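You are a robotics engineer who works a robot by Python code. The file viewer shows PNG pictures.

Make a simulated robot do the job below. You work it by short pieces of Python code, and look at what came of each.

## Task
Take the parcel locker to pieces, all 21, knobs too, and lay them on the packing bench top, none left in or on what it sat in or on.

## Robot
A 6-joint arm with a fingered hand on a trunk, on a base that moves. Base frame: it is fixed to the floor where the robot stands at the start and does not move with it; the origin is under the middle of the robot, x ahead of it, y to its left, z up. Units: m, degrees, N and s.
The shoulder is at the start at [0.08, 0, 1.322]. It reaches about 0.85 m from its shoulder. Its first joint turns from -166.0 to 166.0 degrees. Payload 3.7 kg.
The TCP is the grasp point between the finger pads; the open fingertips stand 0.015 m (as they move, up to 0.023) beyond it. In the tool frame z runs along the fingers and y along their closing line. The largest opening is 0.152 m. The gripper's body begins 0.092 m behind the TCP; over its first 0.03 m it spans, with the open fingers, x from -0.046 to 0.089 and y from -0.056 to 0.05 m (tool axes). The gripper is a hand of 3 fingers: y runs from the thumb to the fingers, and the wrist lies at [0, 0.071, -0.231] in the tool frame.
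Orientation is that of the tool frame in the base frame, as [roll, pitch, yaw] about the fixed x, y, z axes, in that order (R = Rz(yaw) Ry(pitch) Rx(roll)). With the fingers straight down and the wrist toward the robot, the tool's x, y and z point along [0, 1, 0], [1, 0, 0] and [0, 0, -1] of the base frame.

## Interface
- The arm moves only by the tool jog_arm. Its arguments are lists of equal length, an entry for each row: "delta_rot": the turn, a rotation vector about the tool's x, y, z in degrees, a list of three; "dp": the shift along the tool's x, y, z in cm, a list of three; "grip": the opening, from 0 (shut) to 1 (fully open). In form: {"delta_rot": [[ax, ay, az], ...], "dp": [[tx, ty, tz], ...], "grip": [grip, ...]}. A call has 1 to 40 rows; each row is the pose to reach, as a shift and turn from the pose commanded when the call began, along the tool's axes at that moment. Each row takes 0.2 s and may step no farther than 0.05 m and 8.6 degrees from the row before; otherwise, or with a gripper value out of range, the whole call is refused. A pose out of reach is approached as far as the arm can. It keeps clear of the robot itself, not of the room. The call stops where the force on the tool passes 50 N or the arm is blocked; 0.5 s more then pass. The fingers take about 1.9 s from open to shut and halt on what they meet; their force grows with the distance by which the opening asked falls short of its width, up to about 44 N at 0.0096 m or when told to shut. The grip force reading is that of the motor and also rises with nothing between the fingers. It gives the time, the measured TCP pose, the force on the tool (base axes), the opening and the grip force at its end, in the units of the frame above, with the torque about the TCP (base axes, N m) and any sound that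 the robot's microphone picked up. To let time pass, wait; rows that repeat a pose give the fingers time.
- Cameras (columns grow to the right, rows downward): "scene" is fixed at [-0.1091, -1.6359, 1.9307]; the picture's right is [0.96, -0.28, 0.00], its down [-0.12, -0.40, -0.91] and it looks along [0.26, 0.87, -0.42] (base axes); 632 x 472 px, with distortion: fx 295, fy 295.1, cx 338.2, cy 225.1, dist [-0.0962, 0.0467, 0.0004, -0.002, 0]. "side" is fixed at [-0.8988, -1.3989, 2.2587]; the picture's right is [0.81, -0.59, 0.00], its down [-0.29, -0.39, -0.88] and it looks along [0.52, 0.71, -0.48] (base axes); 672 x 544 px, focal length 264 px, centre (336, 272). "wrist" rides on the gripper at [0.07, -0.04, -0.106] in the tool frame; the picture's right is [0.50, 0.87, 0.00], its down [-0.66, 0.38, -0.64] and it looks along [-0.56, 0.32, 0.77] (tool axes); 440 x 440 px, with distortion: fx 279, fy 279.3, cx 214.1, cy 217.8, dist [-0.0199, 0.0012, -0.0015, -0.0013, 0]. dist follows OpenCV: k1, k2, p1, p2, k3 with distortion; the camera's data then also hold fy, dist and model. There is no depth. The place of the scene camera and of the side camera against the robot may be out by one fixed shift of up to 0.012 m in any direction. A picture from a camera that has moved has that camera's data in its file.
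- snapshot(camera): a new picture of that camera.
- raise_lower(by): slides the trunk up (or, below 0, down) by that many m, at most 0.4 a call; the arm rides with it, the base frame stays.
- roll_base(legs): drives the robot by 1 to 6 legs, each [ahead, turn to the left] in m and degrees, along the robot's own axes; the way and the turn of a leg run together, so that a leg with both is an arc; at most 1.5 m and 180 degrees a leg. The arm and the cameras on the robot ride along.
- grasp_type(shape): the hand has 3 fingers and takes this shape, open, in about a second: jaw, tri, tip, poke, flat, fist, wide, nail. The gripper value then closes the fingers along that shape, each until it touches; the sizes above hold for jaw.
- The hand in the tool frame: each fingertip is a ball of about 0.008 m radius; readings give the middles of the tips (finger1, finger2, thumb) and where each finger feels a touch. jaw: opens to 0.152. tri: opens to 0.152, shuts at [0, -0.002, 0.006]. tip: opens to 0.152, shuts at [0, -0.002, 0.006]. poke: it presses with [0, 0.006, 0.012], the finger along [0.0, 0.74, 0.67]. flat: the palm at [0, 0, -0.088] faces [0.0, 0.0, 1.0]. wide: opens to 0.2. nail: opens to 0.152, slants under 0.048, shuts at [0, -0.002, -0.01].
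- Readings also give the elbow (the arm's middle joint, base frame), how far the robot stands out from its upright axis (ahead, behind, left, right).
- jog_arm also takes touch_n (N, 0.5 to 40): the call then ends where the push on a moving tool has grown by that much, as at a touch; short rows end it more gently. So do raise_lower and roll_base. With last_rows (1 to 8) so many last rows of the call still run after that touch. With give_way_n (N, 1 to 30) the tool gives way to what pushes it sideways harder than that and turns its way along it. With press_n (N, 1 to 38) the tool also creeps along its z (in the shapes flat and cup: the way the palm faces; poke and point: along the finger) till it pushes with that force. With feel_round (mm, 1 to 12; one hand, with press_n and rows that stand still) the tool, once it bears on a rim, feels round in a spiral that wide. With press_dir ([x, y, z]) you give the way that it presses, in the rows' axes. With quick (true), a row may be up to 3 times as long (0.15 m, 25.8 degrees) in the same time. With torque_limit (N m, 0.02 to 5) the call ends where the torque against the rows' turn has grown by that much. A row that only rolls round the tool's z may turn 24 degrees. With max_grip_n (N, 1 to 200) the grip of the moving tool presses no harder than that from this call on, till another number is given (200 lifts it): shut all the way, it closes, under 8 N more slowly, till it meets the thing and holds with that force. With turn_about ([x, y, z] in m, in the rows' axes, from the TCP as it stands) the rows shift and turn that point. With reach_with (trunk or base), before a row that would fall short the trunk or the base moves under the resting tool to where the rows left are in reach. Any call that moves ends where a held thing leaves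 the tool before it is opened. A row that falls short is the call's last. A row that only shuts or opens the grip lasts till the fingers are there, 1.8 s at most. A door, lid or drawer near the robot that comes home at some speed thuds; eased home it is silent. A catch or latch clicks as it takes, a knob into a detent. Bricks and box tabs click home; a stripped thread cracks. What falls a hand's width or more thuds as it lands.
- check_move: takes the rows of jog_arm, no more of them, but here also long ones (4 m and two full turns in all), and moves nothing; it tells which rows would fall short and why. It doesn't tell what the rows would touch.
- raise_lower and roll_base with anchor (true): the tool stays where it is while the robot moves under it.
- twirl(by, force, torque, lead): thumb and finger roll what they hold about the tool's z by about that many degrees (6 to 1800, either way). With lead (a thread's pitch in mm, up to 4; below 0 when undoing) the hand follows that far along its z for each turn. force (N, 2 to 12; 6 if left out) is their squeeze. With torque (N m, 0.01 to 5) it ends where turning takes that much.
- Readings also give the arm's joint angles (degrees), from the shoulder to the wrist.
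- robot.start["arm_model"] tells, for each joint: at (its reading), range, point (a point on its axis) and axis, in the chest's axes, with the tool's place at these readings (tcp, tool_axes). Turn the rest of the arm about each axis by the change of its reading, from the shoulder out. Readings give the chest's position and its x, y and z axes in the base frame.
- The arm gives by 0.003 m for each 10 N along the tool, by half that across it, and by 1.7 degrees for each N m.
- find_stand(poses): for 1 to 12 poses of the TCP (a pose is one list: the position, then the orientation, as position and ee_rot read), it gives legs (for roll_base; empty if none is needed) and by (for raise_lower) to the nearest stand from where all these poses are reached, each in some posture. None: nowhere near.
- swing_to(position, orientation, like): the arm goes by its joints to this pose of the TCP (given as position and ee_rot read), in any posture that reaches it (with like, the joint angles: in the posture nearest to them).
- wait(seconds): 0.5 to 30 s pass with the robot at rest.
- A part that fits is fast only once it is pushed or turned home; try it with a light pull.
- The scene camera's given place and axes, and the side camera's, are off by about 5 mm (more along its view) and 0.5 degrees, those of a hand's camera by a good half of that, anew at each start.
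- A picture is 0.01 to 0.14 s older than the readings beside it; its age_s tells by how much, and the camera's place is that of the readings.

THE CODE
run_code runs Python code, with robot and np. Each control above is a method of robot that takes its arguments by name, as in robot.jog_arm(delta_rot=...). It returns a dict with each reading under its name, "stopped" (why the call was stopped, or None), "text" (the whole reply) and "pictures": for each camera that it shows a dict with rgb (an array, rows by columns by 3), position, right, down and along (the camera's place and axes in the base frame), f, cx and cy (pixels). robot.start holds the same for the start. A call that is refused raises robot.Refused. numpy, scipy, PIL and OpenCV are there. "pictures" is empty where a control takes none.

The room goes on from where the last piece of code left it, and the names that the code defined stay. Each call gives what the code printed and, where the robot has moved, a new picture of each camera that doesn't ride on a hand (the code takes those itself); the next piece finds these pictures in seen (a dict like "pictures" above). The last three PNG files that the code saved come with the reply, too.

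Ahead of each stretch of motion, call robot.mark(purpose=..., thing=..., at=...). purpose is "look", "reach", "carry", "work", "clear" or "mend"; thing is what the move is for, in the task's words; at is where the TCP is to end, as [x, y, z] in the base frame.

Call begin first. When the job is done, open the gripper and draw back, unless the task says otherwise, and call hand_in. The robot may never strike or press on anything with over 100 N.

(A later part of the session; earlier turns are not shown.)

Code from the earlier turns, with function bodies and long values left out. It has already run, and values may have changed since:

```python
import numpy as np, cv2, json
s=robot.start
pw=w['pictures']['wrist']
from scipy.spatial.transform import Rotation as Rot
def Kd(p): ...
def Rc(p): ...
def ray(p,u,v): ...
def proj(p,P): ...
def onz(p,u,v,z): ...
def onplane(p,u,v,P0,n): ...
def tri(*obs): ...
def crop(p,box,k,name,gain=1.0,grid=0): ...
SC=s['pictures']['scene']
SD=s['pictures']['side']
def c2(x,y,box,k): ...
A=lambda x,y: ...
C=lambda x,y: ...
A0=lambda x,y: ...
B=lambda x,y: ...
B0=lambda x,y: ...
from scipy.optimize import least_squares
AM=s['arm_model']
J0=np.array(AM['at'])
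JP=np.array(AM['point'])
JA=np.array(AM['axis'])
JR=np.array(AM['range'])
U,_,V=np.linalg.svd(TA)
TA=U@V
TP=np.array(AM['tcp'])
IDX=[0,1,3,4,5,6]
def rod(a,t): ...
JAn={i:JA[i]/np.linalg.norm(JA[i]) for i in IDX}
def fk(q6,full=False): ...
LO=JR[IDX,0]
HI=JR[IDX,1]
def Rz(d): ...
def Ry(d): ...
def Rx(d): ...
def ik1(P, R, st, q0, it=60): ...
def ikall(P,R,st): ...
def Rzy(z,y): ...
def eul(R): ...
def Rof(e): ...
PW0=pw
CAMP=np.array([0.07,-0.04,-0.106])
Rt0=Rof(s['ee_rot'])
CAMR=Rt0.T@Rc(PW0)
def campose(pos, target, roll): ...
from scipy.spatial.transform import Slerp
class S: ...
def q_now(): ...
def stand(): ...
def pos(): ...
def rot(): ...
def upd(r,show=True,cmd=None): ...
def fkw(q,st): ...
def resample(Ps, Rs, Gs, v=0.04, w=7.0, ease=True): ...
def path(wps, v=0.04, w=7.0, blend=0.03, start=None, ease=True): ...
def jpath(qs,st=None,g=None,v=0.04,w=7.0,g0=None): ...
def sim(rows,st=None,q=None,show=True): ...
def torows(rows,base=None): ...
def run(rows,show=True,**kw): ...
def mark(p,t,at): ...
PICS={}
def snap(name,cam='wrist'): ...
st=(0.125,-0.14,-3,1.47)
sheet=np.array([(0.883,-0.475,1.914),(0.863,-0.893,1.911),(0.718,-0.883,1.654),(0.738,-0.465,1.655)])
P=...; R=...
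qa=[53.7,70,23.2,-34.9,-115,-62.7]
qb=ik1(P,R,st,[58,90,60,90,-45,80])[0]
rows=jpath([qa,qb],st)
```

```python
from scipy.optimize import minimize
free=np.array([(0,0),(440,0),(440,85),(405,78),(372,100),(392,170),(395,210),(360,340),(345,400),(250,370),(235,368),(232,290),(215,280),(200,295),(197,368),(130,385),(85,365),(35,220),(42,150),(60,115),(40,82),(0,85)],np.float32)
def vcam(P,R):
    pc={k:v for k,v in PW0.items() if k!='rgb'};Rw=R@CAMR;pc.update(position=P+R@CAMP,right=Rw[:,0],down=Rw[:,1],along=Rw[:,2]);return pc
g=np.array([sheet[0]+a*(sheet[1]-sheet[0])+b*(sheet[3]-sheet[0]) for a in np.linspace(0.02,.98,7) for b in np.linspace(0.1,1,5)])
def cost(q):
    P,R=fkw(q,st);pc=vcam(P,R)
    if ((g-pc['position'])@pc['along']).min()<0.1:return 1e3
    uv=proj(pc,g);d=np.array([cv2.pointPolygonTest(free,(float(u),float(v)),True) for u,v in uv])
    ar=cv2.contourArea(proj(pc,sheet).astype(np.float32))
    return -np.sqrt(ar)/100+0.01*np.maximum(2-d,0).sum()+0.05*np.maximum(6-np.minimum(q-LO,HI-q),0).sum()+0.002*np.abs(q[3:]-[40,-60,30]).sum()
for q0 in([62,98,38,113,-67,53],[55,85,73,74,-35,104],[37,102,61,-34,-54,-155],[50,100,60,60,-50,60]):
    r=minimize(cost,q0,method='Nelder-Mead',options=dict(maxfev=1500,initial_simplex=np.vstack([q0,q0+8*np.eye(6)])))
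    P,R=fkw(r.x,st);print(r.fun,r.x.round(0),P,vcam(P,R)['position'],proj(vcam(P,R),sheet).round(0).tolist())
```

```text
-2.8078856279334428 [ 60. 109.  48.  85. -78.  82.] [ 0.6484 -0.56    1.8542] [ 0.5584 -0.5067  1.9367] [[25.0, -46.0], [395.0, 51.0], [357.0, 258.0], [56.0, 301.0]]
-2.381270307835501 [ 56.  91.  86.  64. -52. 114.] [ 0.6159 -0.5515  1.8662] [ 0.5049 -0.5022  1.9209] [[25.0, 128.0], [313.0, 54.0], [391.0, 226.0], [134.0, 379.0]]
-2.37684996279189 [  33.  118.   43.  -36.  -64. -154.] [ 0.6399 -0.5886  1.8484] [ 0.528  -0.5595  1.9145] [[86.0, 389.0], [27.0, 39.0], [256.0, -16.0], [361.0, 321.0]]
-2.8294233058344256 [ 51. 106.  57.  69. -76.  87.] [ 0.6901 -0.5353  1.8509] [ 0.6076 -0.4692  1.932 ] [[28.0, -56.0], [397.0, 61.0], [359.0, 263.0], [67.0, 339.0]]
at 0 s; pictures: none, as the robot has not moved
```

```python
mark('look','parcel locker sheet',[0.648,-0.56,1.854])
r=upd(robot.roll_base(legs=[[0,-48],[0.188,0],[0,45]]))
print(stand())
if not r['stopped']:
    r=upd(robot.raise_lower(by=0.148)); print(stand())
qb=np.array([60,109,48,85,-78,82.])
rows=jpath([q_now(),[54,80,70,25,-98,10],qb],v=0.045,w=8)
sim(rows);print(np.array([r[0] for r in rows])[::2])
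print(robot.check_move(**torows(rows[:40]))['text'])
```

```text
t 6.0 P [0.4596, -0.647, 0.9865] rpy [-179.9, -0.3, 86.3] F [0.3, 1.0, -1.2] M [-0.01, 0.01, 0.02] w 0.1518 ff 0.1 q [  53.7   70.3   22.5  -34.8 -114.8  -62.4] cz 1.3212
(0.1287, -0.1433, -3.5, 1.3212)
t 8.4 P [0.4588, -0.6459, 1.1345] rpy [-179.9, -0.3, 86.3] F [0.1, -0.2, 0.5] M [0.02, -0.01, -0.01] w 0.1518 ff 0.2 q [  53.8   70.5   21.8  -34.7 -114.4  -62.2] cz 1.4706
(0.1287, -0.1433, -3.5, 1.4706)
rows 28 maxerr 0.0002 maxstep [1. 3. 4. 5. 2. 6.] margin [104.  15.  23.  79.   1.  90.] end [ 60. 109.  48.  85. -78.  82.]
[[ 0.4731 -0.6562  1.1438]
 [ 0.5166 -0.6913  1.1834]
 [ 0.5568 -0.7202  1.2373]
 [ 0.5916 -0.7402  1.3035]
 [ 0.6197 -0.7494  1.3783]
 [ 0.6406 -0.7468  1.4569]
 [ 0.655  -0.7338  1.5319]
 [ 0.6658 -0.7151  1.5923]
 [ 0.6734 -0.6961  1.6398]
 [ 0.6739 -0.6749  1.6904]
 [ 0.67   -0.651   1.7396]
 [ 0.6637 -0.6251  1.7834]
 [ 0.6566 -0.5984  1.8196]
 [ 0.6492 -0.5727  1.848 ]]
every row is in reach
fingertips at the last pose, as now bent (base frame): [[0.635, -0.626, 1.91], [0.645, -0.583, 1.771], [0.685, -0.493, 1.878]]
at 8 s; pictures: scene, side
```

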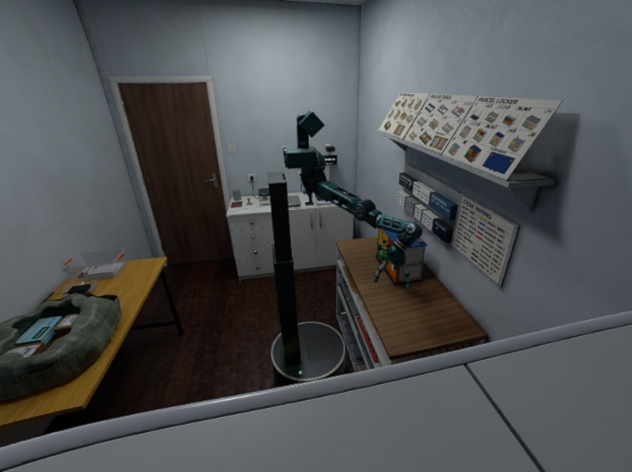

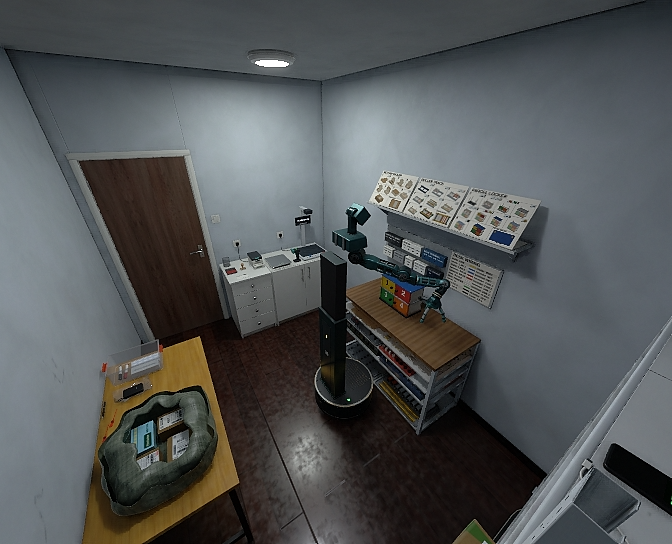

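```python
snap('bench0'); PICS['sc0']=seen['scene'];PICS['sd0']=seen['side']
rows=jpath([q_now(),[68,86,66,30,-96,15],[68,102,58,70,-82,65],qb],v=0.045,w=8)
sim(rows);pp=np.array([r[0] for r in rows]);print(pp[::2])
TIPS=np.array([[0.073,0.042,0.006],[-0.073,0.042,0.006],[0,-0.084,0.006],[0.07,-0.04,-0.106]])
mx=max((P+R@t)[0] for P,R,g in rows for t in TIPS if 1.5<(P+R@t)[2]<1.72);print(mx)
if mx<0.64:
    run(rows); p=snap('sheet'); crop(p,(0,0,440,330),3,'a.png')
```

```text
rows 29 maxerr 0.0001 maxstep [2. 2. 4. 5. 2. 6.] margin [96. 15. 22. 79.  1. 90.] end [ 60. 109.  48.  85. -78.  82.]
[[ 0.4672 -0.659   1.1449]
 [ 0.4892 -0.7051  1.187 ]
 [ 0.5055 -0.7474  1.2418]
 [ 0.5155 -0.7828  1.308 ]
 [ 0.5197 -0.8084  1.383 ]
 [ 0.5193 -0.822   1.4634]
 [ 0.5174 -0.822   1.5443]
 [ 0.5189 -0.8093  1.6177]
 [ 0.529  -0.7886  1.6746]
 [ 0.54   -0.7646  1.7227]
 [ 0.5503 -0.737   1.7649]
 [ 0.5609 -0.7043  1.8015]
 [ 0.5758 -0.6641  1.8314]
 [ 0.619  -0.6102  1.8449]
 [ 0.6476 -0.5677  1.8529]]
0.608213533195632
t 14.6 P [0.6481, -0.565, 1.8553] rpy [-98.9, -72.4, -102.4] F [0.8, 0.0, -0.9] M [-0.01, 0.02, -0.02] w 0.1518 ff 0.1 q [ 59.8 109.4  47.7  85.  -78.2  82.1] cz 1.4705
   > joints allow a turn about the tool's z of: [70.0, -30.0]
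at 15 s; pictures: scene, side, a.png
```

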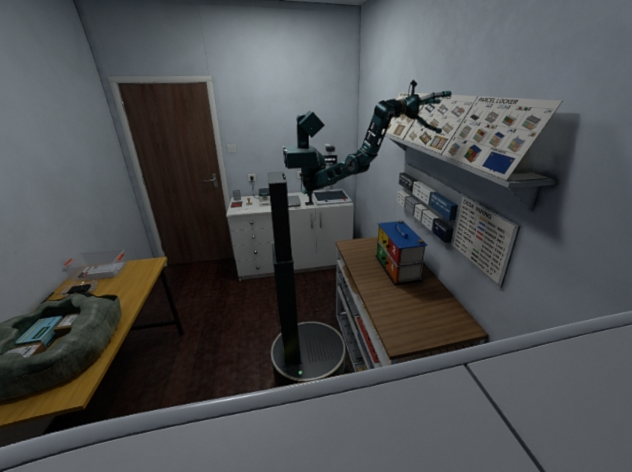

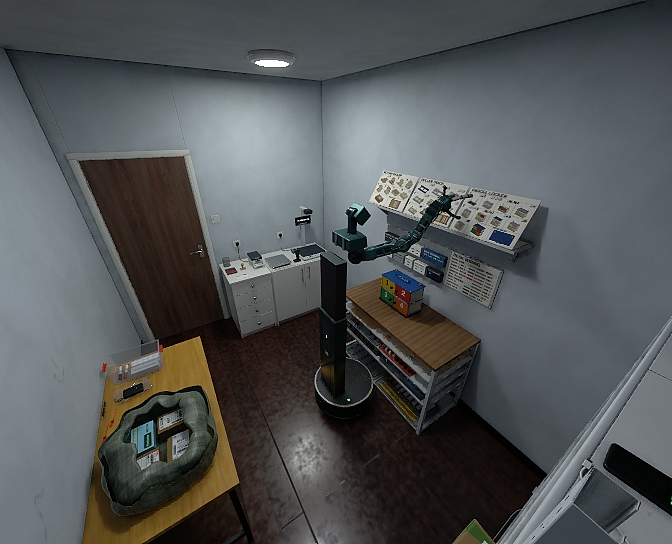

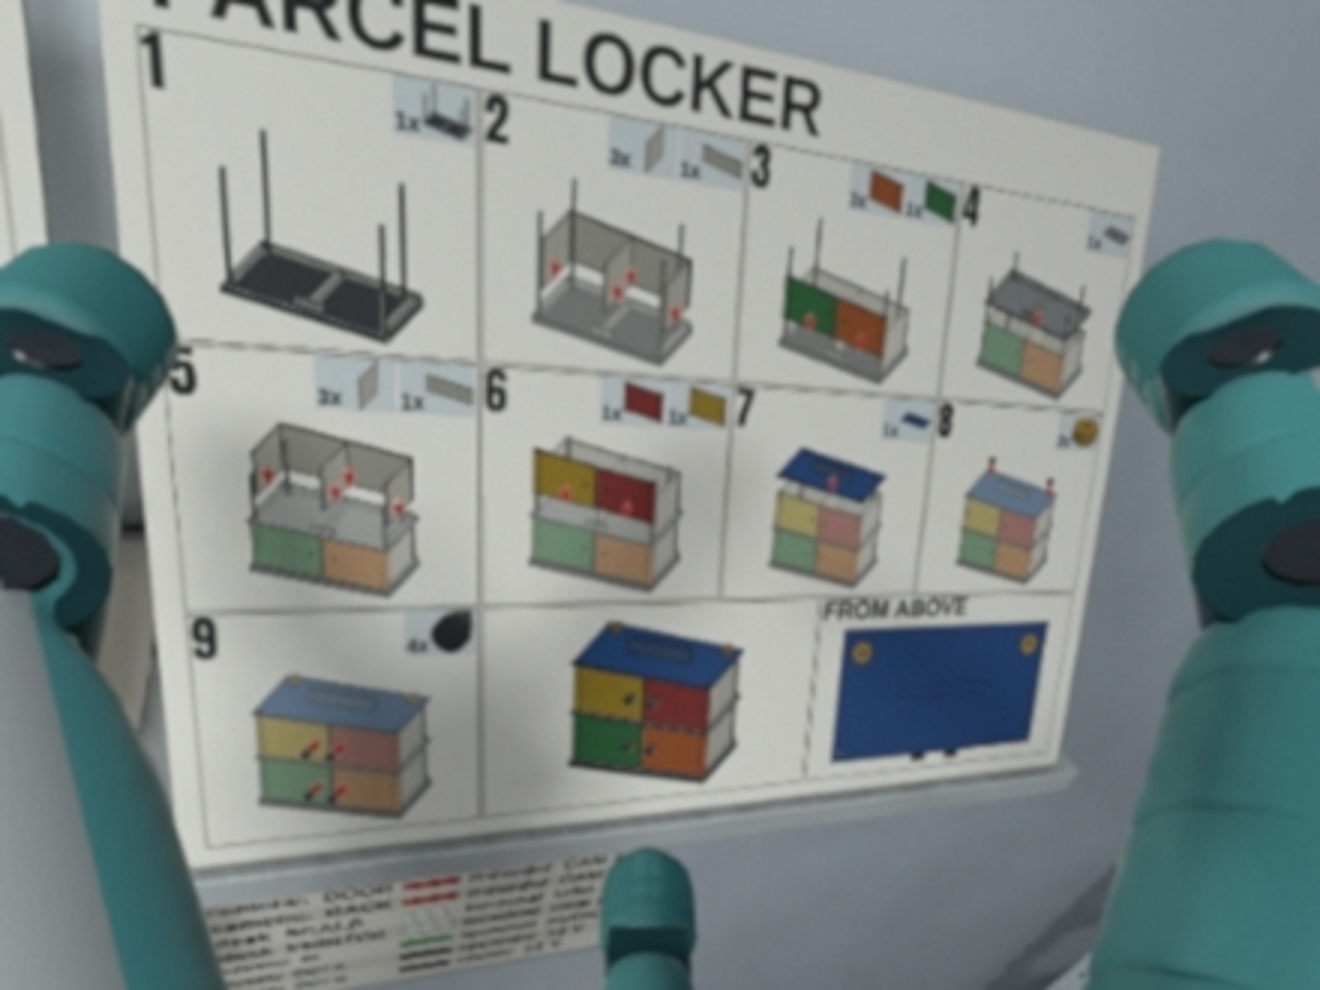

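```python
def avg(name,cam='wrist',n=6):
    ps=[robot.snapshot(camera=cam)['pictures'][cam] for _ in range(n)]
    p=dict(ps[-1]);p['rgb']=np.mean([x['rgb'].astype(float) for x in ps],0);PICS[name]=p;return p
def sharp(p,sig=1.0,amt=1.2):
    a=p['rgb'].astype(np.float32);b=cv2.GaussianBlur(a,(0,0),sig);q=dict(p);q['rgb']=np.clip(a+amt*(a-b),0,255);return q
p=sharp(avg('sheet',n=4))
crop(p,(60,20,260,130),7,'a.png',1.2)
crop(p,(70,115,380,210),5,'b.png',1.2)
crop(p,(70,195,360,280),5.4,'c.png',1.2)
print(robot.wait.__doc__)
```

```text
None
at 15 s; pictures: a.png, b.png, c.png
```

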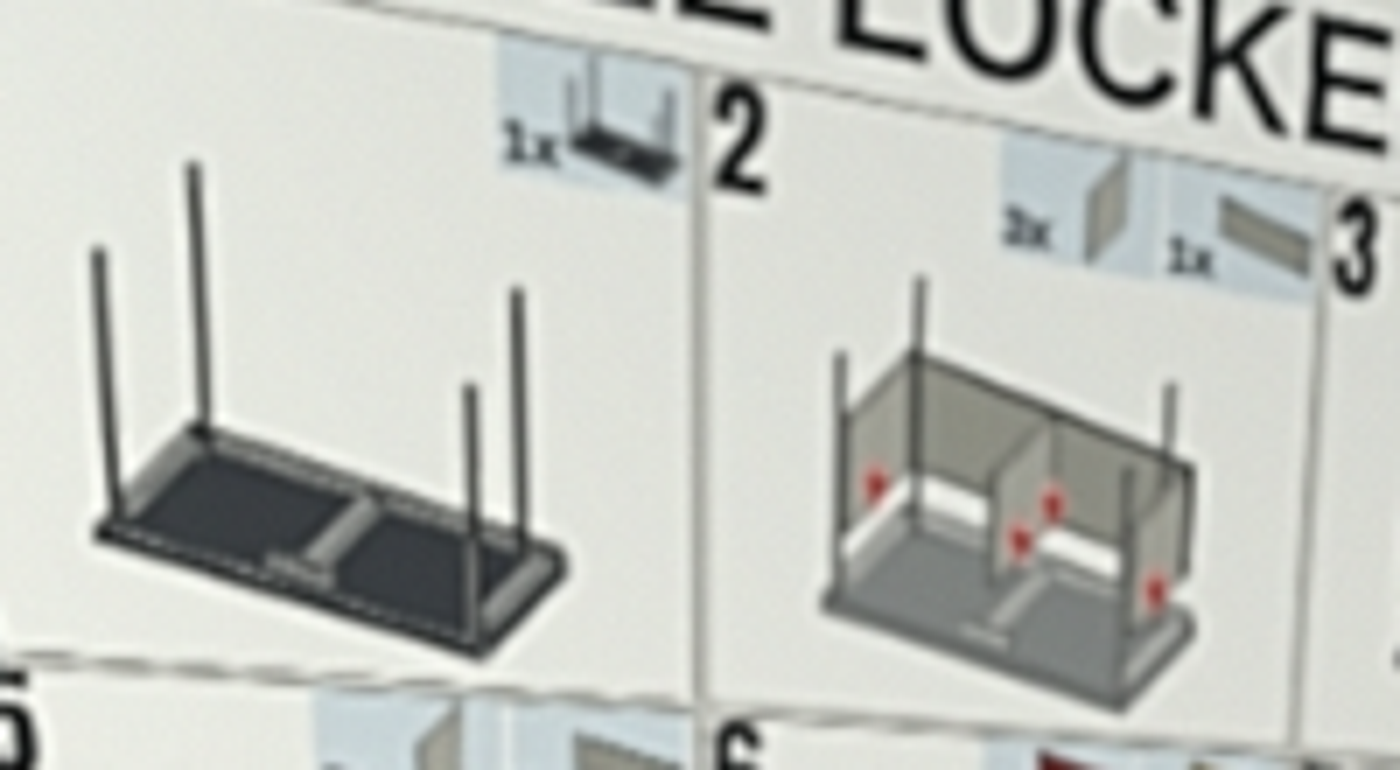

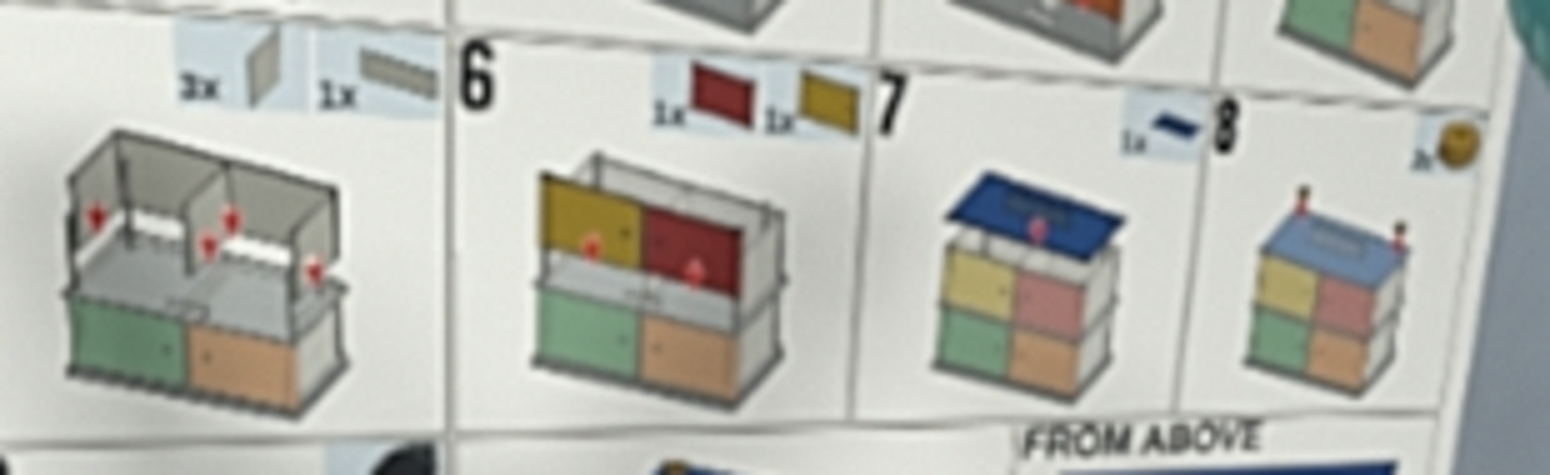

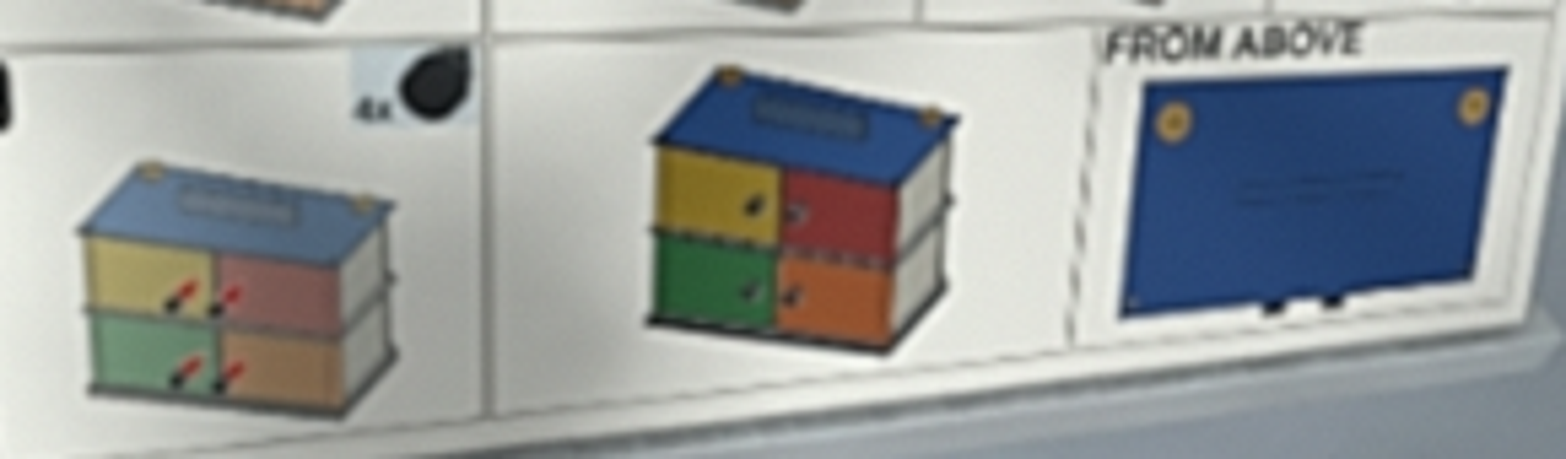

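```python
SC=avg('sc1','scene',5);SD=avg('sd1','side',5)
crop(sharp(SD),(370,260,435,325),16,'a.png',1.3,10)
Rh=Rzy(Rz(-3.5)@[1,0,0],[0,0,1])
for cz in(1.47,1.38,1.30,1.22):
    st=stand()[:3]+(cz,)
    print(cz,[ikall(P,Rh,st) for P in[(0.55,-0.1,1.02),(0.645,-0.1,1.02),(0.645,-0.15,0.89)]],ikall((0.81,-0.28,1.1),Rzy([0,0,-1],Rz(140)@[1,0,0]),st),ikall((0.82,0,1.1),Rzy([0,0,-1],Rz(160)@[1,0,0]),st))
st=stand()[:3]+(1.30,)
qc=ik1((0.55,-0.1,1.02),Rh,st,[-14,-7,135,-9,-79,9])[0]
rows=jpath([q_now(),qc],st)
for P,R,g in rows[::2]:
    pc=vcam(P,R);print(P,pc['position'],proj(pc,[0.72,-0.14,0.98]).round(0))
```

```text
1.47 [[array([-33., -28., 112., -36., -45.,  49.]), array([ -33.,  -28.,  112.,  144.,   45., -131.])], [array([-20., -14., 103., -23., -43.,  30.]), array([ -20.,  -14.,  103.,  157.,   43., -150.])], [array([ -7.,  -6.,  64., -31., -10.,  35.]), array([  -7.,   -6.,   64.,  149.,   10., -145.])]] [array([   5.,   53.,   53.,  -20.,  -72., -149.])] [array([ -21.,   58.,   42.,  -25.,  -69., -140.])]
1.38 [[array([-33., -29., 132., -28., -61.,  37.])], [array([-20., -13., 122., -18., -62.,  22.])], [array([ -7., -13.,  94., -10., -31.,  13.])]] [array([   5.,   58.,   61.,  -19.,  -84., -153.])] [array([ -21.,   62.,   52.,  -23.,  -82., -146.])]
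1.3 [[], [array([-20.,  -8., 136., -16., -80.,  16.])], [array([ -7., -16., 113.,  -7., -48.,   9.])]] [array([   5.,   66.,   62.,  -19.,  -92., -156.])] [array([ -21.,   70.,   53.,  -23.,  -89., -149.])]
1.22 [[], [array([ -20.,    3.,  147.,  -16., -101.,   10.])], [array([ -7., -13., 129.,  -6., -66.,   7.])]] [array([   5.,   77.,   57.,  -19.,  -97., -158.])] [array([ -21.,   81.,   47.,  -23.,  -94., -151.])]
[ 0.664  -0.567   1.6666] [ 0.576  -0.5128  1.7507] [[-123.  498.]]
[ 0.7141 -0.5672  1.6069] [ 0.6307 -0.5078  1.692 ] [[-194.  533.]]
[ 0.7606 -0.5555  1.5453] [ 0.6817 -0.4907  1.6307] [[-285.  578.]]
[ 0.8014 -0.5331  1.4827] [ 0.7269 -0.4626  1.5676] [[-412.  644.]]
[ 0.835  -0.5014  1.4198] [ 0.7646 -0.425   1.503 ] [[-637.  768.]]
[ 0.8599 -0.4617  1.3574] [ 0.793  -0.3792  1.4377] [[-1275.  1140.]]
[ 0.8748 -0.4156  1.2963] [ 0.8105 -0.3269  1.372 ] [[-4154.  2845.]]
[ 0.8785 -0.3648  1.2371] [ 0.8158 -0.2701  1.3067] [[-14988.   9138.]]
[ 0.8699 -0.3114  1.181 ] [ 0.8074 -0.2111  1.2423] [[-14376.   8539.]]
[ 0.8482 -0.2576  1.1288] [ 0.7842 -0.1525  1.1798] [[-1488.  1141.]]
[ 0.8126 -0.2061  1.0823] [ 0.745  -0.0979  1.1205] [[-277.  461.]]
[ 0.763  -0.1603  1.0435] [ 0.6894 -0.0516  1.0661] [[ 31. 275.]]
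[ 0.7    -0.1242  1.0154] [ 0.6181 -0.0193  1.0197] [[154. 188.]]
[ 0.6287 -0.103   1.0029] [ 0.5369 -0.0078  0.9868] [[184. 144.]]
[ 0.5627 -0.0989  1.0082] [ 0.462  -0.0192  0.9729] [[177. 113.]]
at 15 s; pictures: a.png
```

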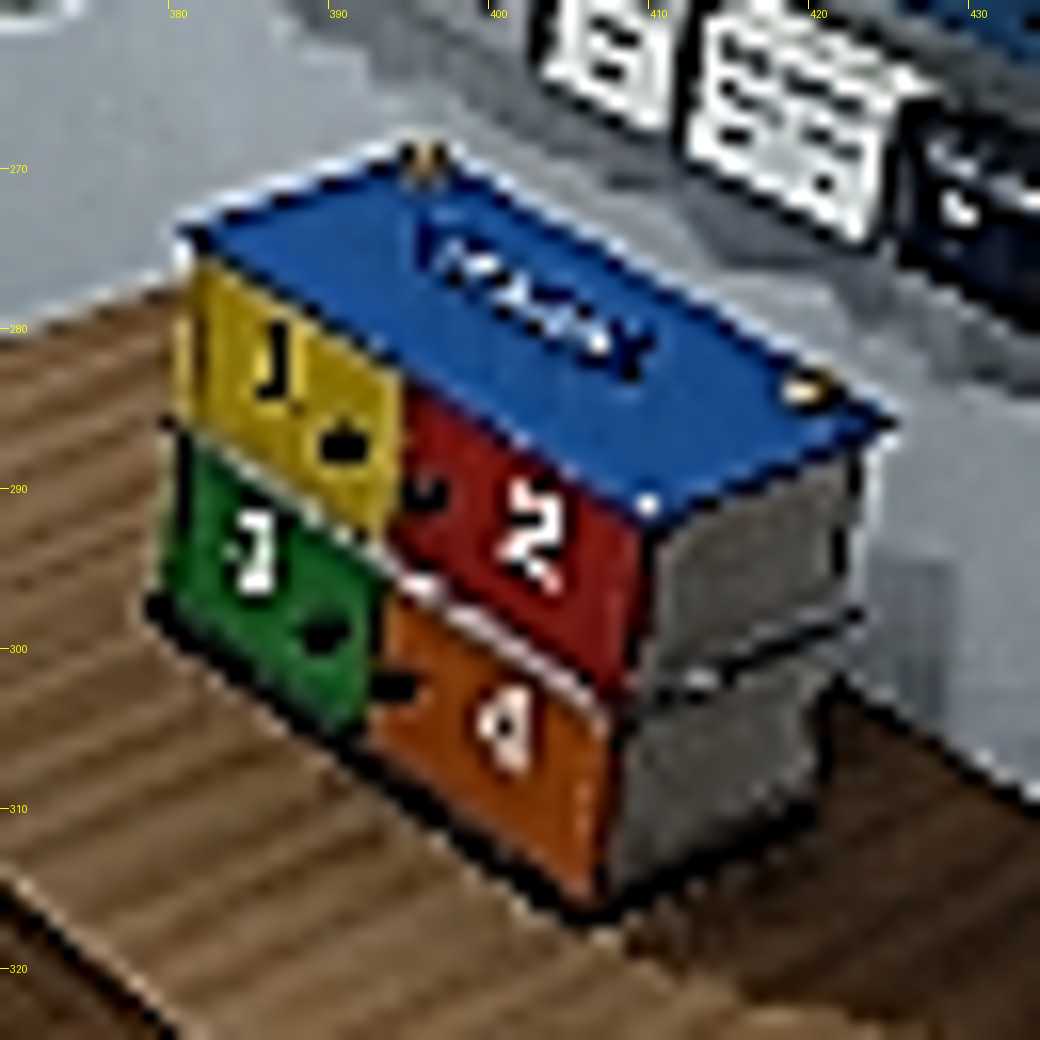

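```python
ZB=0.81
# obstacles: (centre xy, yaw, half x, half y, z0, z1)
OBS={'bench':((0.70,-0.225),-3.2,0.27,0.58,0.0,ZB),'shelf':((0.87,-0.25),-3.2,0.14,0.68,1.52,1.66),'sheets':((0.93,-0.25),-3.2,0.12,0.68,1.66,1.93),
 'wall':((1.08,-0.25),-3.2,0.10,2,0,3),'boxes':((0.95,-0.2),-3.2,0.05,0.35,1.12,1.45),'locker':((0.745,-0.14),-3.2,0.10,0.19,ZB,1.125)}
def boxd(P,o):
    c,yaw,hx,hy,z0,z1=o;Q=(np.atleast_2d(P)-[c[0],c[1],(z0+z1)/2])@Rz(yaw)
    d=np.abs(Q)-[hx,hy,(z1-z0)/2];return np.linalg.norm(np.maximum(d,0),axis=1)+np.minimum(d.max(1),0)
def handpts(g):
    r=0.008+0.076*g;L=[]
    for u in((.866,.5),(-.866,.5),(0,-1)):
        u=np.array(u);L+=[(*(u*r),0.006,0.009),(*(u*(r*.85+0.018)),-0.035,0.013),(*(u*(r*.45+0.028)),-0.07,0.014)]
    L+=[(0,0,-0.115,0.05),(0.072,-0.042,-0.112,0.02),(0,0.03,-0.17,0.04),(0,0.071,-0.231,0.045)]
    return np.array(L)
def clear(rows,st=None,q=None,skip=(),extra=None):
    st=st or stand();Q,e=sim(rows,st,q);res={}
    for (P,R,g),q in zip(rows,Q[1:]):
        H=handpts(g)
        if extra is not None:H=np.vstack([H,np.c_[extra,np.zeros(len(extra))]])
        X=P+H[:,:3]@R.T;rad=H[:,3]
        pts=fk(q,True)[2]@Rz(st[2]).T+[st[0],st[1],st[3]]
        X=np.vstack([X,pts[2],(pts[2]+pts[4])/2]);rad=np.r_[rad,0.055,0.04]
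        for k,o in OBS.items():
            if k in skip:continue
            d=boxd(X,o)-rad;i=int(d.argmin())
            if d[i]<res.get(k,(9,))[0]:res[k]=(round(float(d[i]),3),i)
    print('  clearance',{k:v for k,v in res.items() if v[0]<0.12});return Q
st=stand()
def tilt(d,yaw=-3.5,roll=0): return Rz(yaw)@Ry(d)@Rzy([1,0,0],[0,0,1])@Rz(roll)
for P,R in[((0.56,-0.62,1.62),tilt(0,-40,0)),((0.56,-0.50,1.36),tilt(15,-25,0)),((0.56,-0.33,1.2),tilt(25,-5,0)),((0.56,-0.25,1.17),tilt(30,5,0)),((0.55,-0.2,1.15),tilt(30,0,0))]:
    print(P,ikall(P,R,st),proj(vcam(np.array(P),R),[[0.65,-0.32,0.81],[0.65,0.05,0.81],[0.84,0.04,1.09],[0.83,-0.33,1.09]]).round(0).tolist())
crop(PICS['bench0'],(0,0,440,440),2,'a.png')
```

```text
(0.56, -0.62, 1.62) [] [[596.0, 510.0], [372.0, 393.0], [269.0, 468.0], [490.0, 731.0]]
(0.56, -0.5, 1.36) [] [[193861.0, 236227.0], [383.0, 650.0], [113.0, 891.0], [38.0, -1104.0]]
(0.56, -0.33, 1.2) [] [[-124.0, -159.0], [484682.0, 2746146.0], [653.0, -767.0], [232.0, 55.0]]
(0.56, -0.25, 1.17) [] [[-50.0, 5.0], [-22.0, -1237.0], [434.0, -160.0], [215.0, 160.0]]
(0.55, -0.2, 1.15) [] [[-22.0, 58.0], [-7.0, -850.0], [432.0, -124.0], [221.0, 179.0]]
at 15 s; pictures: a.png
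```

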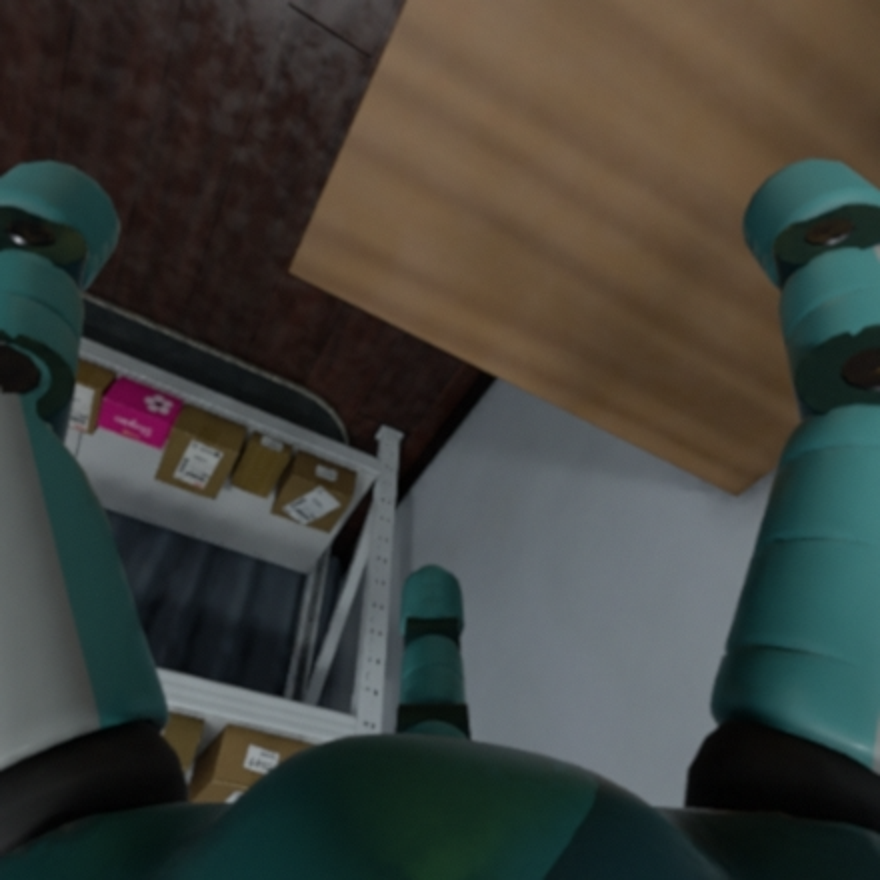

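```python
from scipy.interpolate import PchipInterpolator,CubicSpline
def bodypts(q,st,H):
    p,R,pts,_=fk(q,True);Rb=Rz(st[2]);o=np.array([st[0],st[1],st[3]]);P=Rb@p+o;R=Rb@R;pts=pts@Rb.T+o
    return P,R,np.vstack([P+H[:,:3]@R.T,pts[2],(pts[2]+pts[4])/2]),np.r_[H[:,3],0.055,0.04]
def plan(qa,qb,st=None,g=None,margin=0.05,extra=None,skip=(),init=None,v=0.042,w=7.5,gend=None):
    st=st or stand();g=S.grip if g is None else g;qa=np.array(qa,float);qb=np.array(qb,float)
    H=handpts(g)
    if extra is not None:H=np.vstack([H,np.c_[extra,np.zeros(len(extra))]])
    obs=[o for k,o in OBS.items() if k not in skip]
    def dist(X,rad): return np.array([(boxd(X,o)-rad).min() for o in obs])
    da=dist(*bodypts(qa,st,H)[2:]);db=dist(*bodypts(qb,st,H)[2:])
    def curve(x,T): 
        T=T[:,None];return qa+(qb-qa)*T+np.sin(np.pi*T)*x[:6]+np.sin(2*np.pi*T)*x[6:]
    T=np.linspace(0,1,21)
    need=np.minimum(margin,np.minimum(da[None]+T[:,None]*0.25,db[None]+(1-T[:,None])*0.25))
    def res(x):
        Q=curve(x,T);B=[bodypts(q,st,H) for q in Q];Ps=np.array([b[0] for b in B])
        D=np.array([dist(b[2],b[3]) for b in B])
        return np.r_[np.diff(Ps,axis=0).ravel()*3,np.radians(np.diff(Q,axis=0)).ravel()*0.5,20*np.maximum(need-D,0).ravel(),0.2*np.maximum(np.minimum(4,np.minimum(np.minimum(qa-LO,HI-qa),np.minimum(qb-LO,HI-qb)))-np.minimum(Q-LO,HI-Q),0).ravel()]
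    r=least_squares(res,np.zeros(12) if init is None else np.array(init,float),x_scale=20,max_nfev=40)
    D=[fkw(q,st) for q in curve(r.x,np.linspace(0,1,80))]
    return resample([d[0] for d in D],[d[1] for d in D],np.linspace(S.grip,S.grip if gend is None else gend,80),v,w)
print(tri((PW0,288/2-.5,556/2-.5),(PICS['bench0'],289/2-.5,271/2-.5)),onz(PICS['bench0'],738/2-.5,495/2-.5,0.81),onz(PICS['bench0'],289/2-.5,271/2-.5,0.81),onz(PICS['bench0'],408/2-.5,0,0.81))
st=stand()
qc=ik1((0.53,-0.15,1.11),tilt(0),st,[-14,-27,135,-9,-69,9]);print(qc)
rows=plan(q_now(),qc[0],margin=0.07,init=[25,-10,10,0,0,0]+[0]*6)
Q=clear(rows)
for i,(P,R,g) in enumerate(rows):
    if i%2==0:pc=vcam(P,R);print(i,P,Q[i+1].round(0),pc['position'],proj(pc,[0.72,-0.14,1.0]).round(0))
```

```text
(array([ 0.406 , -0.7975,  0.7987]), [0.0006, 0.0006]) [ 0.9312 -0.8193  0.81  ] [ 0.4059 -0.7921  0.81  ] [ 0.4184 -0.5917  0.81  ]
(array([-11.036 , -35.961 , 135.0962, -10.9898, -50.1858,  14.2368]), np.float64(6.919684797865558e-05))
rows 26 maxerr 0.0002 maxstep [ 7. 10. 12.  7.  2.  4.] margin [104.  20.   4.  77.  38.  92.] end [-11. -36. 135. -11. -50.  14.]
  clearance {'shelf': (0.069, 6), 'sheets': (0.105, 6), 'locker': (0.066, 6)}
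0 [ 0.6476 -0.5681  1.845 ] [ 60. 104.  55.  86. -77.  80.] [ 0.5548 -0.5103  1.9211] [[-115.  533.]]
2 [ 0.634  -0.5638  1.7973] [ 60.  87.  79.  87. -73.  72.] [ 0.5338 -0.4901  1.845 ] [[-425.  760.]]
4 [ 0.6106 -0.5462  1.7232] [ 60.  68. 101.  85. -69.  64.] [ 0.5138 -0.4572  1.7444] [[-33615.  26526.]]
6 [ 0.5885 -0.5312  1.6458] [ 59.  51. 117.  78. -64.  56.] [ 0.5058 -0.427   1.6518] [[ 355399. -260979.]]
8 [ 0.5679 -0.5187  1.5675] [ 56.  34. 129.  67. -60.  48.] [ 0.5073 -0.4001  1.5676] [[ 2027. -1033.]]
10 [ 0.5492 -0.5029  1.4893] [ 52.  19. 136.  55. -56.  41.] [ 0.5143 -0.3743  1.4878] [[ 957. -205.]]
12 [ 0.5341 -0.4785  1.4144] [ 48.   5. 141.  41. -53.  34.] [ 0.5216 -0.3461  1.409 ] [[777.  19.]]
14 [ 0.5249 -0.4456  1.3496] [ 42.  -7. 143.  28. -50.  28.] [ 0.5237 -0.3133  1.3348] [[681. 193.]]
16 [ 0.5217 -0.405   1.2934] [ 35. -17. 143.  16. -48.  23.] [ 0.518  -0.2748  1.266 ] [[622. 365.]]
18 [ 0.5233 -0.357   1.2435] [ 27. -25. 142.   6. -47.  19.] [ 0.5044 -0.2311  1.2044] [[626. 624.]]
20 [ 0.5281 -0.3006  1.1977] [ 17. -31. 141.  -3. -47.  17.] [ 0.4847 -0.1834  1.1518] [[21775. 41776.]]
22 [ 0.5332 -0.2354  1.1556] [  5. -34. 138.  -8. -48.  15.] [ 0.4617 -0.133   1.1095] [[ -40. -466.]]
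24 [ 0.5319 -0.1643  1.1174] [ -8. -36. 136. -11. -50.  14.] [ 0.4348 -0.083   1.0761] [[103. -42.]]
at 15 s; pictures: none, as the robot has not moved
```

```python
ZB=0.80
ck=robot.check_move(**torows(rows))['text'];print(ck)
if ck.startswith('every row'):
    mark('reach','knob of door 2',[0.53,-0.15,1.02])
    run(rows);p1=avg('k_a',n=2)
    upd(robot.raise_lower(by=-0.09));p2=avg('k_b',n=2)
    crop(p1,(0,0,440,440),2.5,'a.png',1.2,20);crop(p2,(0,0,440,440),2.5,'b.png',1.2,20)
```

```text
would fall short: row 19, 20, 21, 22, 23, 24, 25, 26 (row 19: the arm would meet the robot's body; short by 0.022 m and 5.0 degrees; no clear posture reaches the last pose from here; it does with the base 0.1 m ahead and 0.0 to the left; it does with the tool turned by [1.0, 21.0, 21.0] degrees about the base axes; with reach_with the robot looks for a place from which the rows are in reach)
fingertips at the last pose, as now bent (base frame): [[0.541, -0.077, 1.151], [0.532, -0.223, 1.151], [0.536, -0.15, 1.025]]
at 15 s; pictures: scene, side
```

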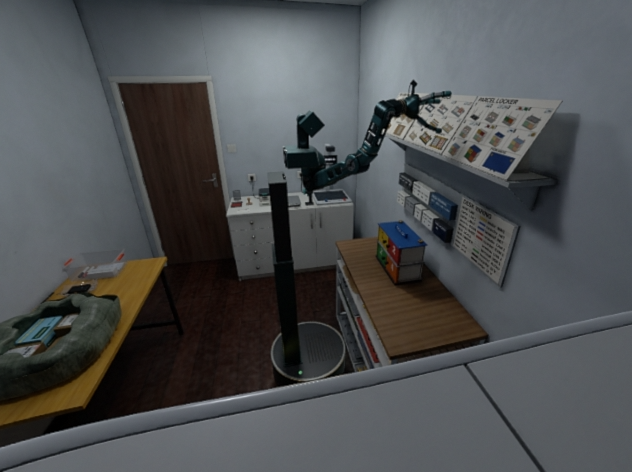

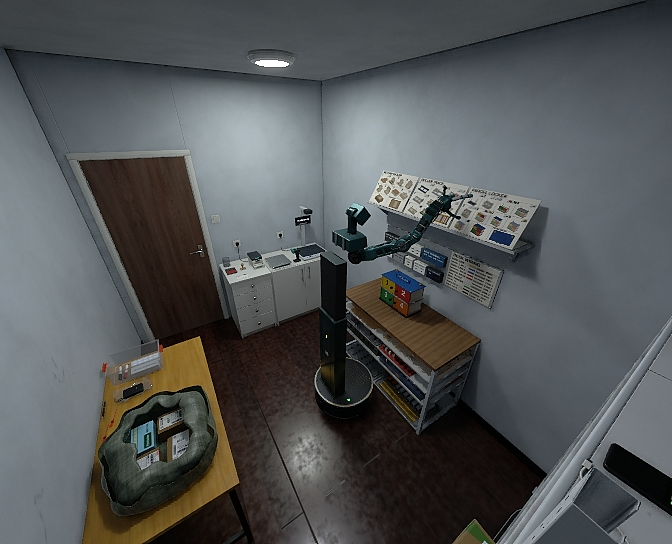

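```python
st=list(stand());st[0]-=0.1*np.cos(np.radians(st[2]));st[1]-=0.1*np.sin(np.radians(st[2]));st=tuple(st)
for cz in(1.47,1.38,1.33,1.28):
    print(cz,[ikall(P,tilt(0),st[:3]+(cz,))[:1] for P in[(0.54,-0.15,1.02),(0.645,-0.15,1.02),(0.57,-0.15,0.885),(0.645,-0.15,0.885)]])
mark('reach','knob of door 2',[0.55,-0.15,1.02])
upd(robot.roll_base(legs=[[-0.1,0]]));st=stand();print(st)
qc=ik1((0.55,-0.16,1.15),tilt(0),st,[-14,-17,135,-9,-69,9]);print(qc)
rows=plan(q_now(),qc[0],margin=0.07,init=[25,-10,10,0,0,0]+[0]*6)
Q=clear(rows)
ck=robot.check_move(**torows(rows))['text'];print(ck)
if ck.startswith('every row'):
    run(rows);p1=avg('k_a',n=2)
    upd(robot.raise_lower(by=-0.13));p2=avg('k_b',n=2)
    crop(p1,(0,0,440,440),2.5,'a.png',1.2,20);crop(p2,(0,0,440,440),2.5,'b.png',1.2,20)
```

```text
1.47 [[array([ -5., -16., 104.,  -6., -39.,   8.])], [array([ -5.,   2.,  87.,  -6., -39.,   7.])], [array([ -5.,  -1.,  57., -29.,  -8.,  32.])], [array([ -5.,  16.,  33., -93.,  -4.,  96.])]]
1.38 [[array([ -5., -16., 124.,  -5., -58.,   6.])], [array([ -5.,   2., 107.,  -4., -59.,   5.])], [array([ -5.,  -9.,  89.,  -8., -30.,  10.])], [array([ -5.,   4.,  75.,  -7., -29.,   9.])]]
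1.33 [[array([ -5., -13., 133.,  -4., -70.,   5.])], [array([ -5.,   4., 115.,  -4., -70.,   4.])], [array([ -5., -11., 102.,  -6., -41.,   8.])], [array([ -5.,   2.,  89.,  -5., -40.,   7.])]]
1.28 [[array([ -5.,  -8., 141.,  -4., -83.,   4.])], [array([ -5.,   8., 122.,  -4., -81.,   4.])], [array([ -5., -11., 113.,  -5., -52.,   6.])], [array([ -5.,   1., 100.,  -5., -51.,   6.])]]
t 16.4 P [0.5453, -0.5607, 1.8549] rpy [-98.6, -72.5, -102.7] F [1.5, 0.1, -0.3] M [-0.01, 0.03, 0.0] w 0.1518 ff 0.1 q [ 59.9 109.4  47.7  85.1 -78.2  82. ] cz 1.4692
(0.0353, -0.1396, -3.9, 1.4692)
(array([ -3.6171, -13.0717, 131.0322,  -2.6501, -68.0164,   3.0629]), np.float64(7.173839085927596e-05))
rows 22 maxerr 0.0001 maxstep [ 5.  8. 11.  6.  2.  4.] margin [105.  19.   4.  80.  31.  92.] end [ -4. -13. 131.  -3. -68.   3.]
  clearance {'shelf': (0.076, 6), 'locker': (0.068, 6)}
every row is in reach
fingertips at the last pose, as now bent (base frame): [[0.563, -0.087, 1.191], [0.554, -0.233, 1.191], [0.558, -0.16, 1.065]]
t 21.1 P [0.5538, -0.1587, 1.1489] rpy [90.3, 0.0, 86.4] F [0.1, 0.7, 0.1] M [-0.02, 0.04, 0.01] w 0.1518 ff 0.0 q [ -3.2 -11.5 129.5  -2.6 -68.2   3. ] cz 1.4698
   > joints allow a turn about the tool's z of: [160.0, -170.0]
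t 23.2 P [0.552, -0.1588, 1.0194] rpy [90.2, -0.1, 86.6] F [0.9, -0.4, -0.7] M [0.02, 0.02, 0.01] w 0.1518 ff 0.0 q [ -3.1 -11.5 129.6  -2.4 -68.3   3. ] cz 1.3399
at 23 s; pictures: scene, side, a.png, b.png
```

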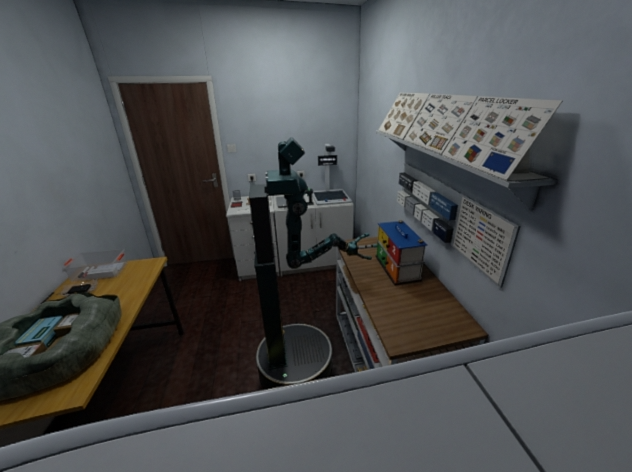

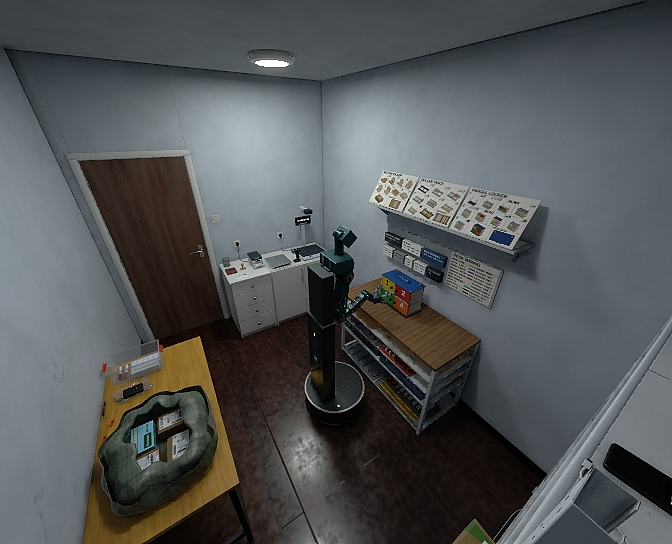

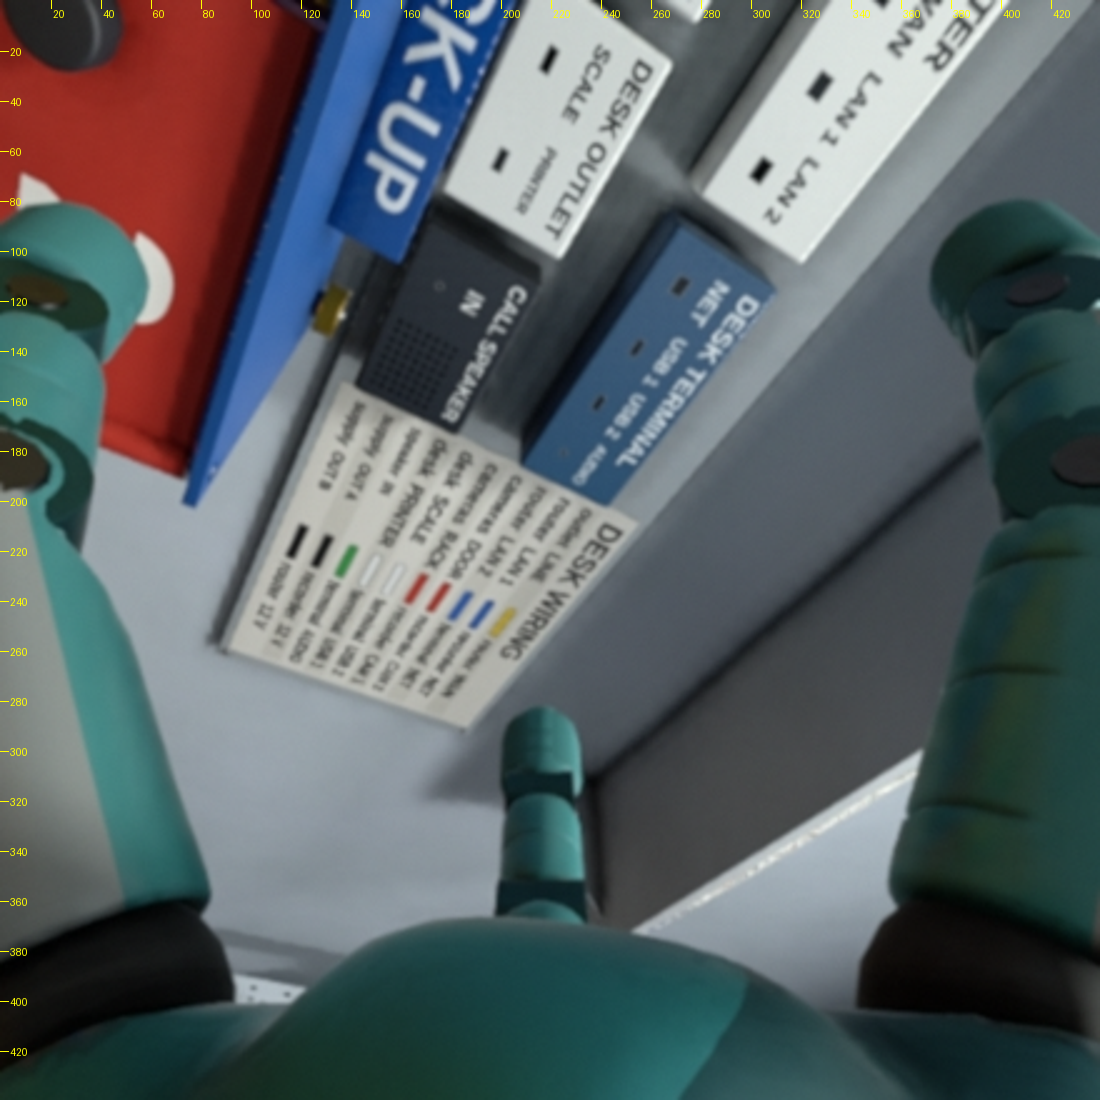

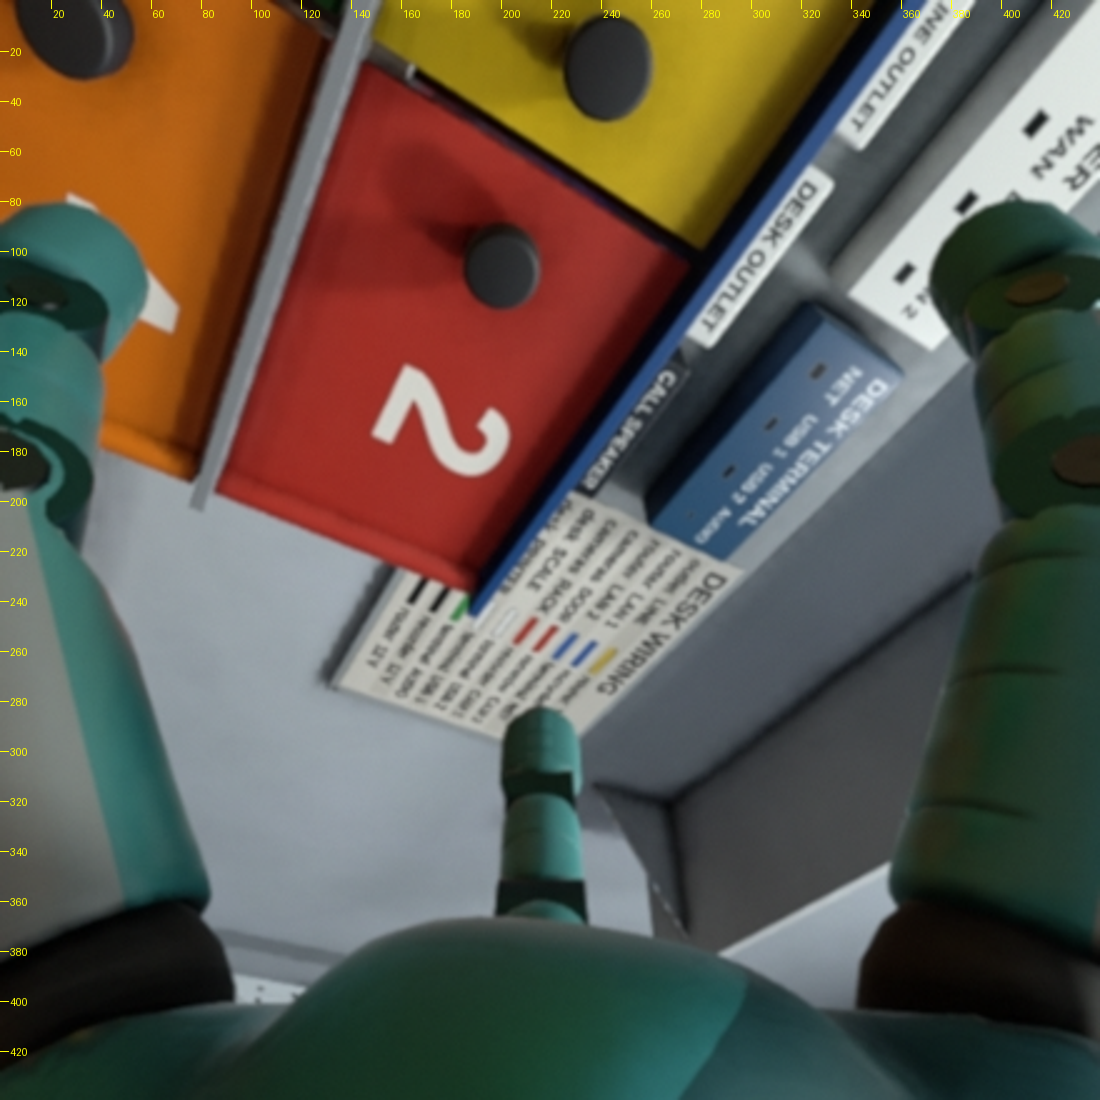

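```python
D=lambda x,y:(x/2.5-.5,y/2.5-.5)
ka,kb=PICS['k_a'],PICS['k_b']
print('roof FR bottom',tri((ka,*D(183,502)),(kb,*D(467,613))))
print('roof FR top',tri((ka,*D(196,508)),(kb,*D(476,618))))
print('2 top',tri((ka,*D(174,285)),(kb,*D(510,435))))
crop(sharp(kb),(140,0,300,140),7,'a.png',1.5,10)
crop(sharp(ka),(0,0,160,140),7,'b.png',1.5,10)
crop(sharp(kb),(0,0,160,140),7,'c.png',1.5,10)
```

```text
roof FR bottom (array([ 0.6661, -0.314 ,  1.0679]), [0.0008, 0.0008])
roof FR top (array([ 0.6664, -0.3151,  1.0731]), [0.0006, 0.0006])
2 top (array([ 0.6826, -0.23  ,  1.0431]), [0.003, 0.003])
at 23 s; pictures: a.png, b.png, c.png
```

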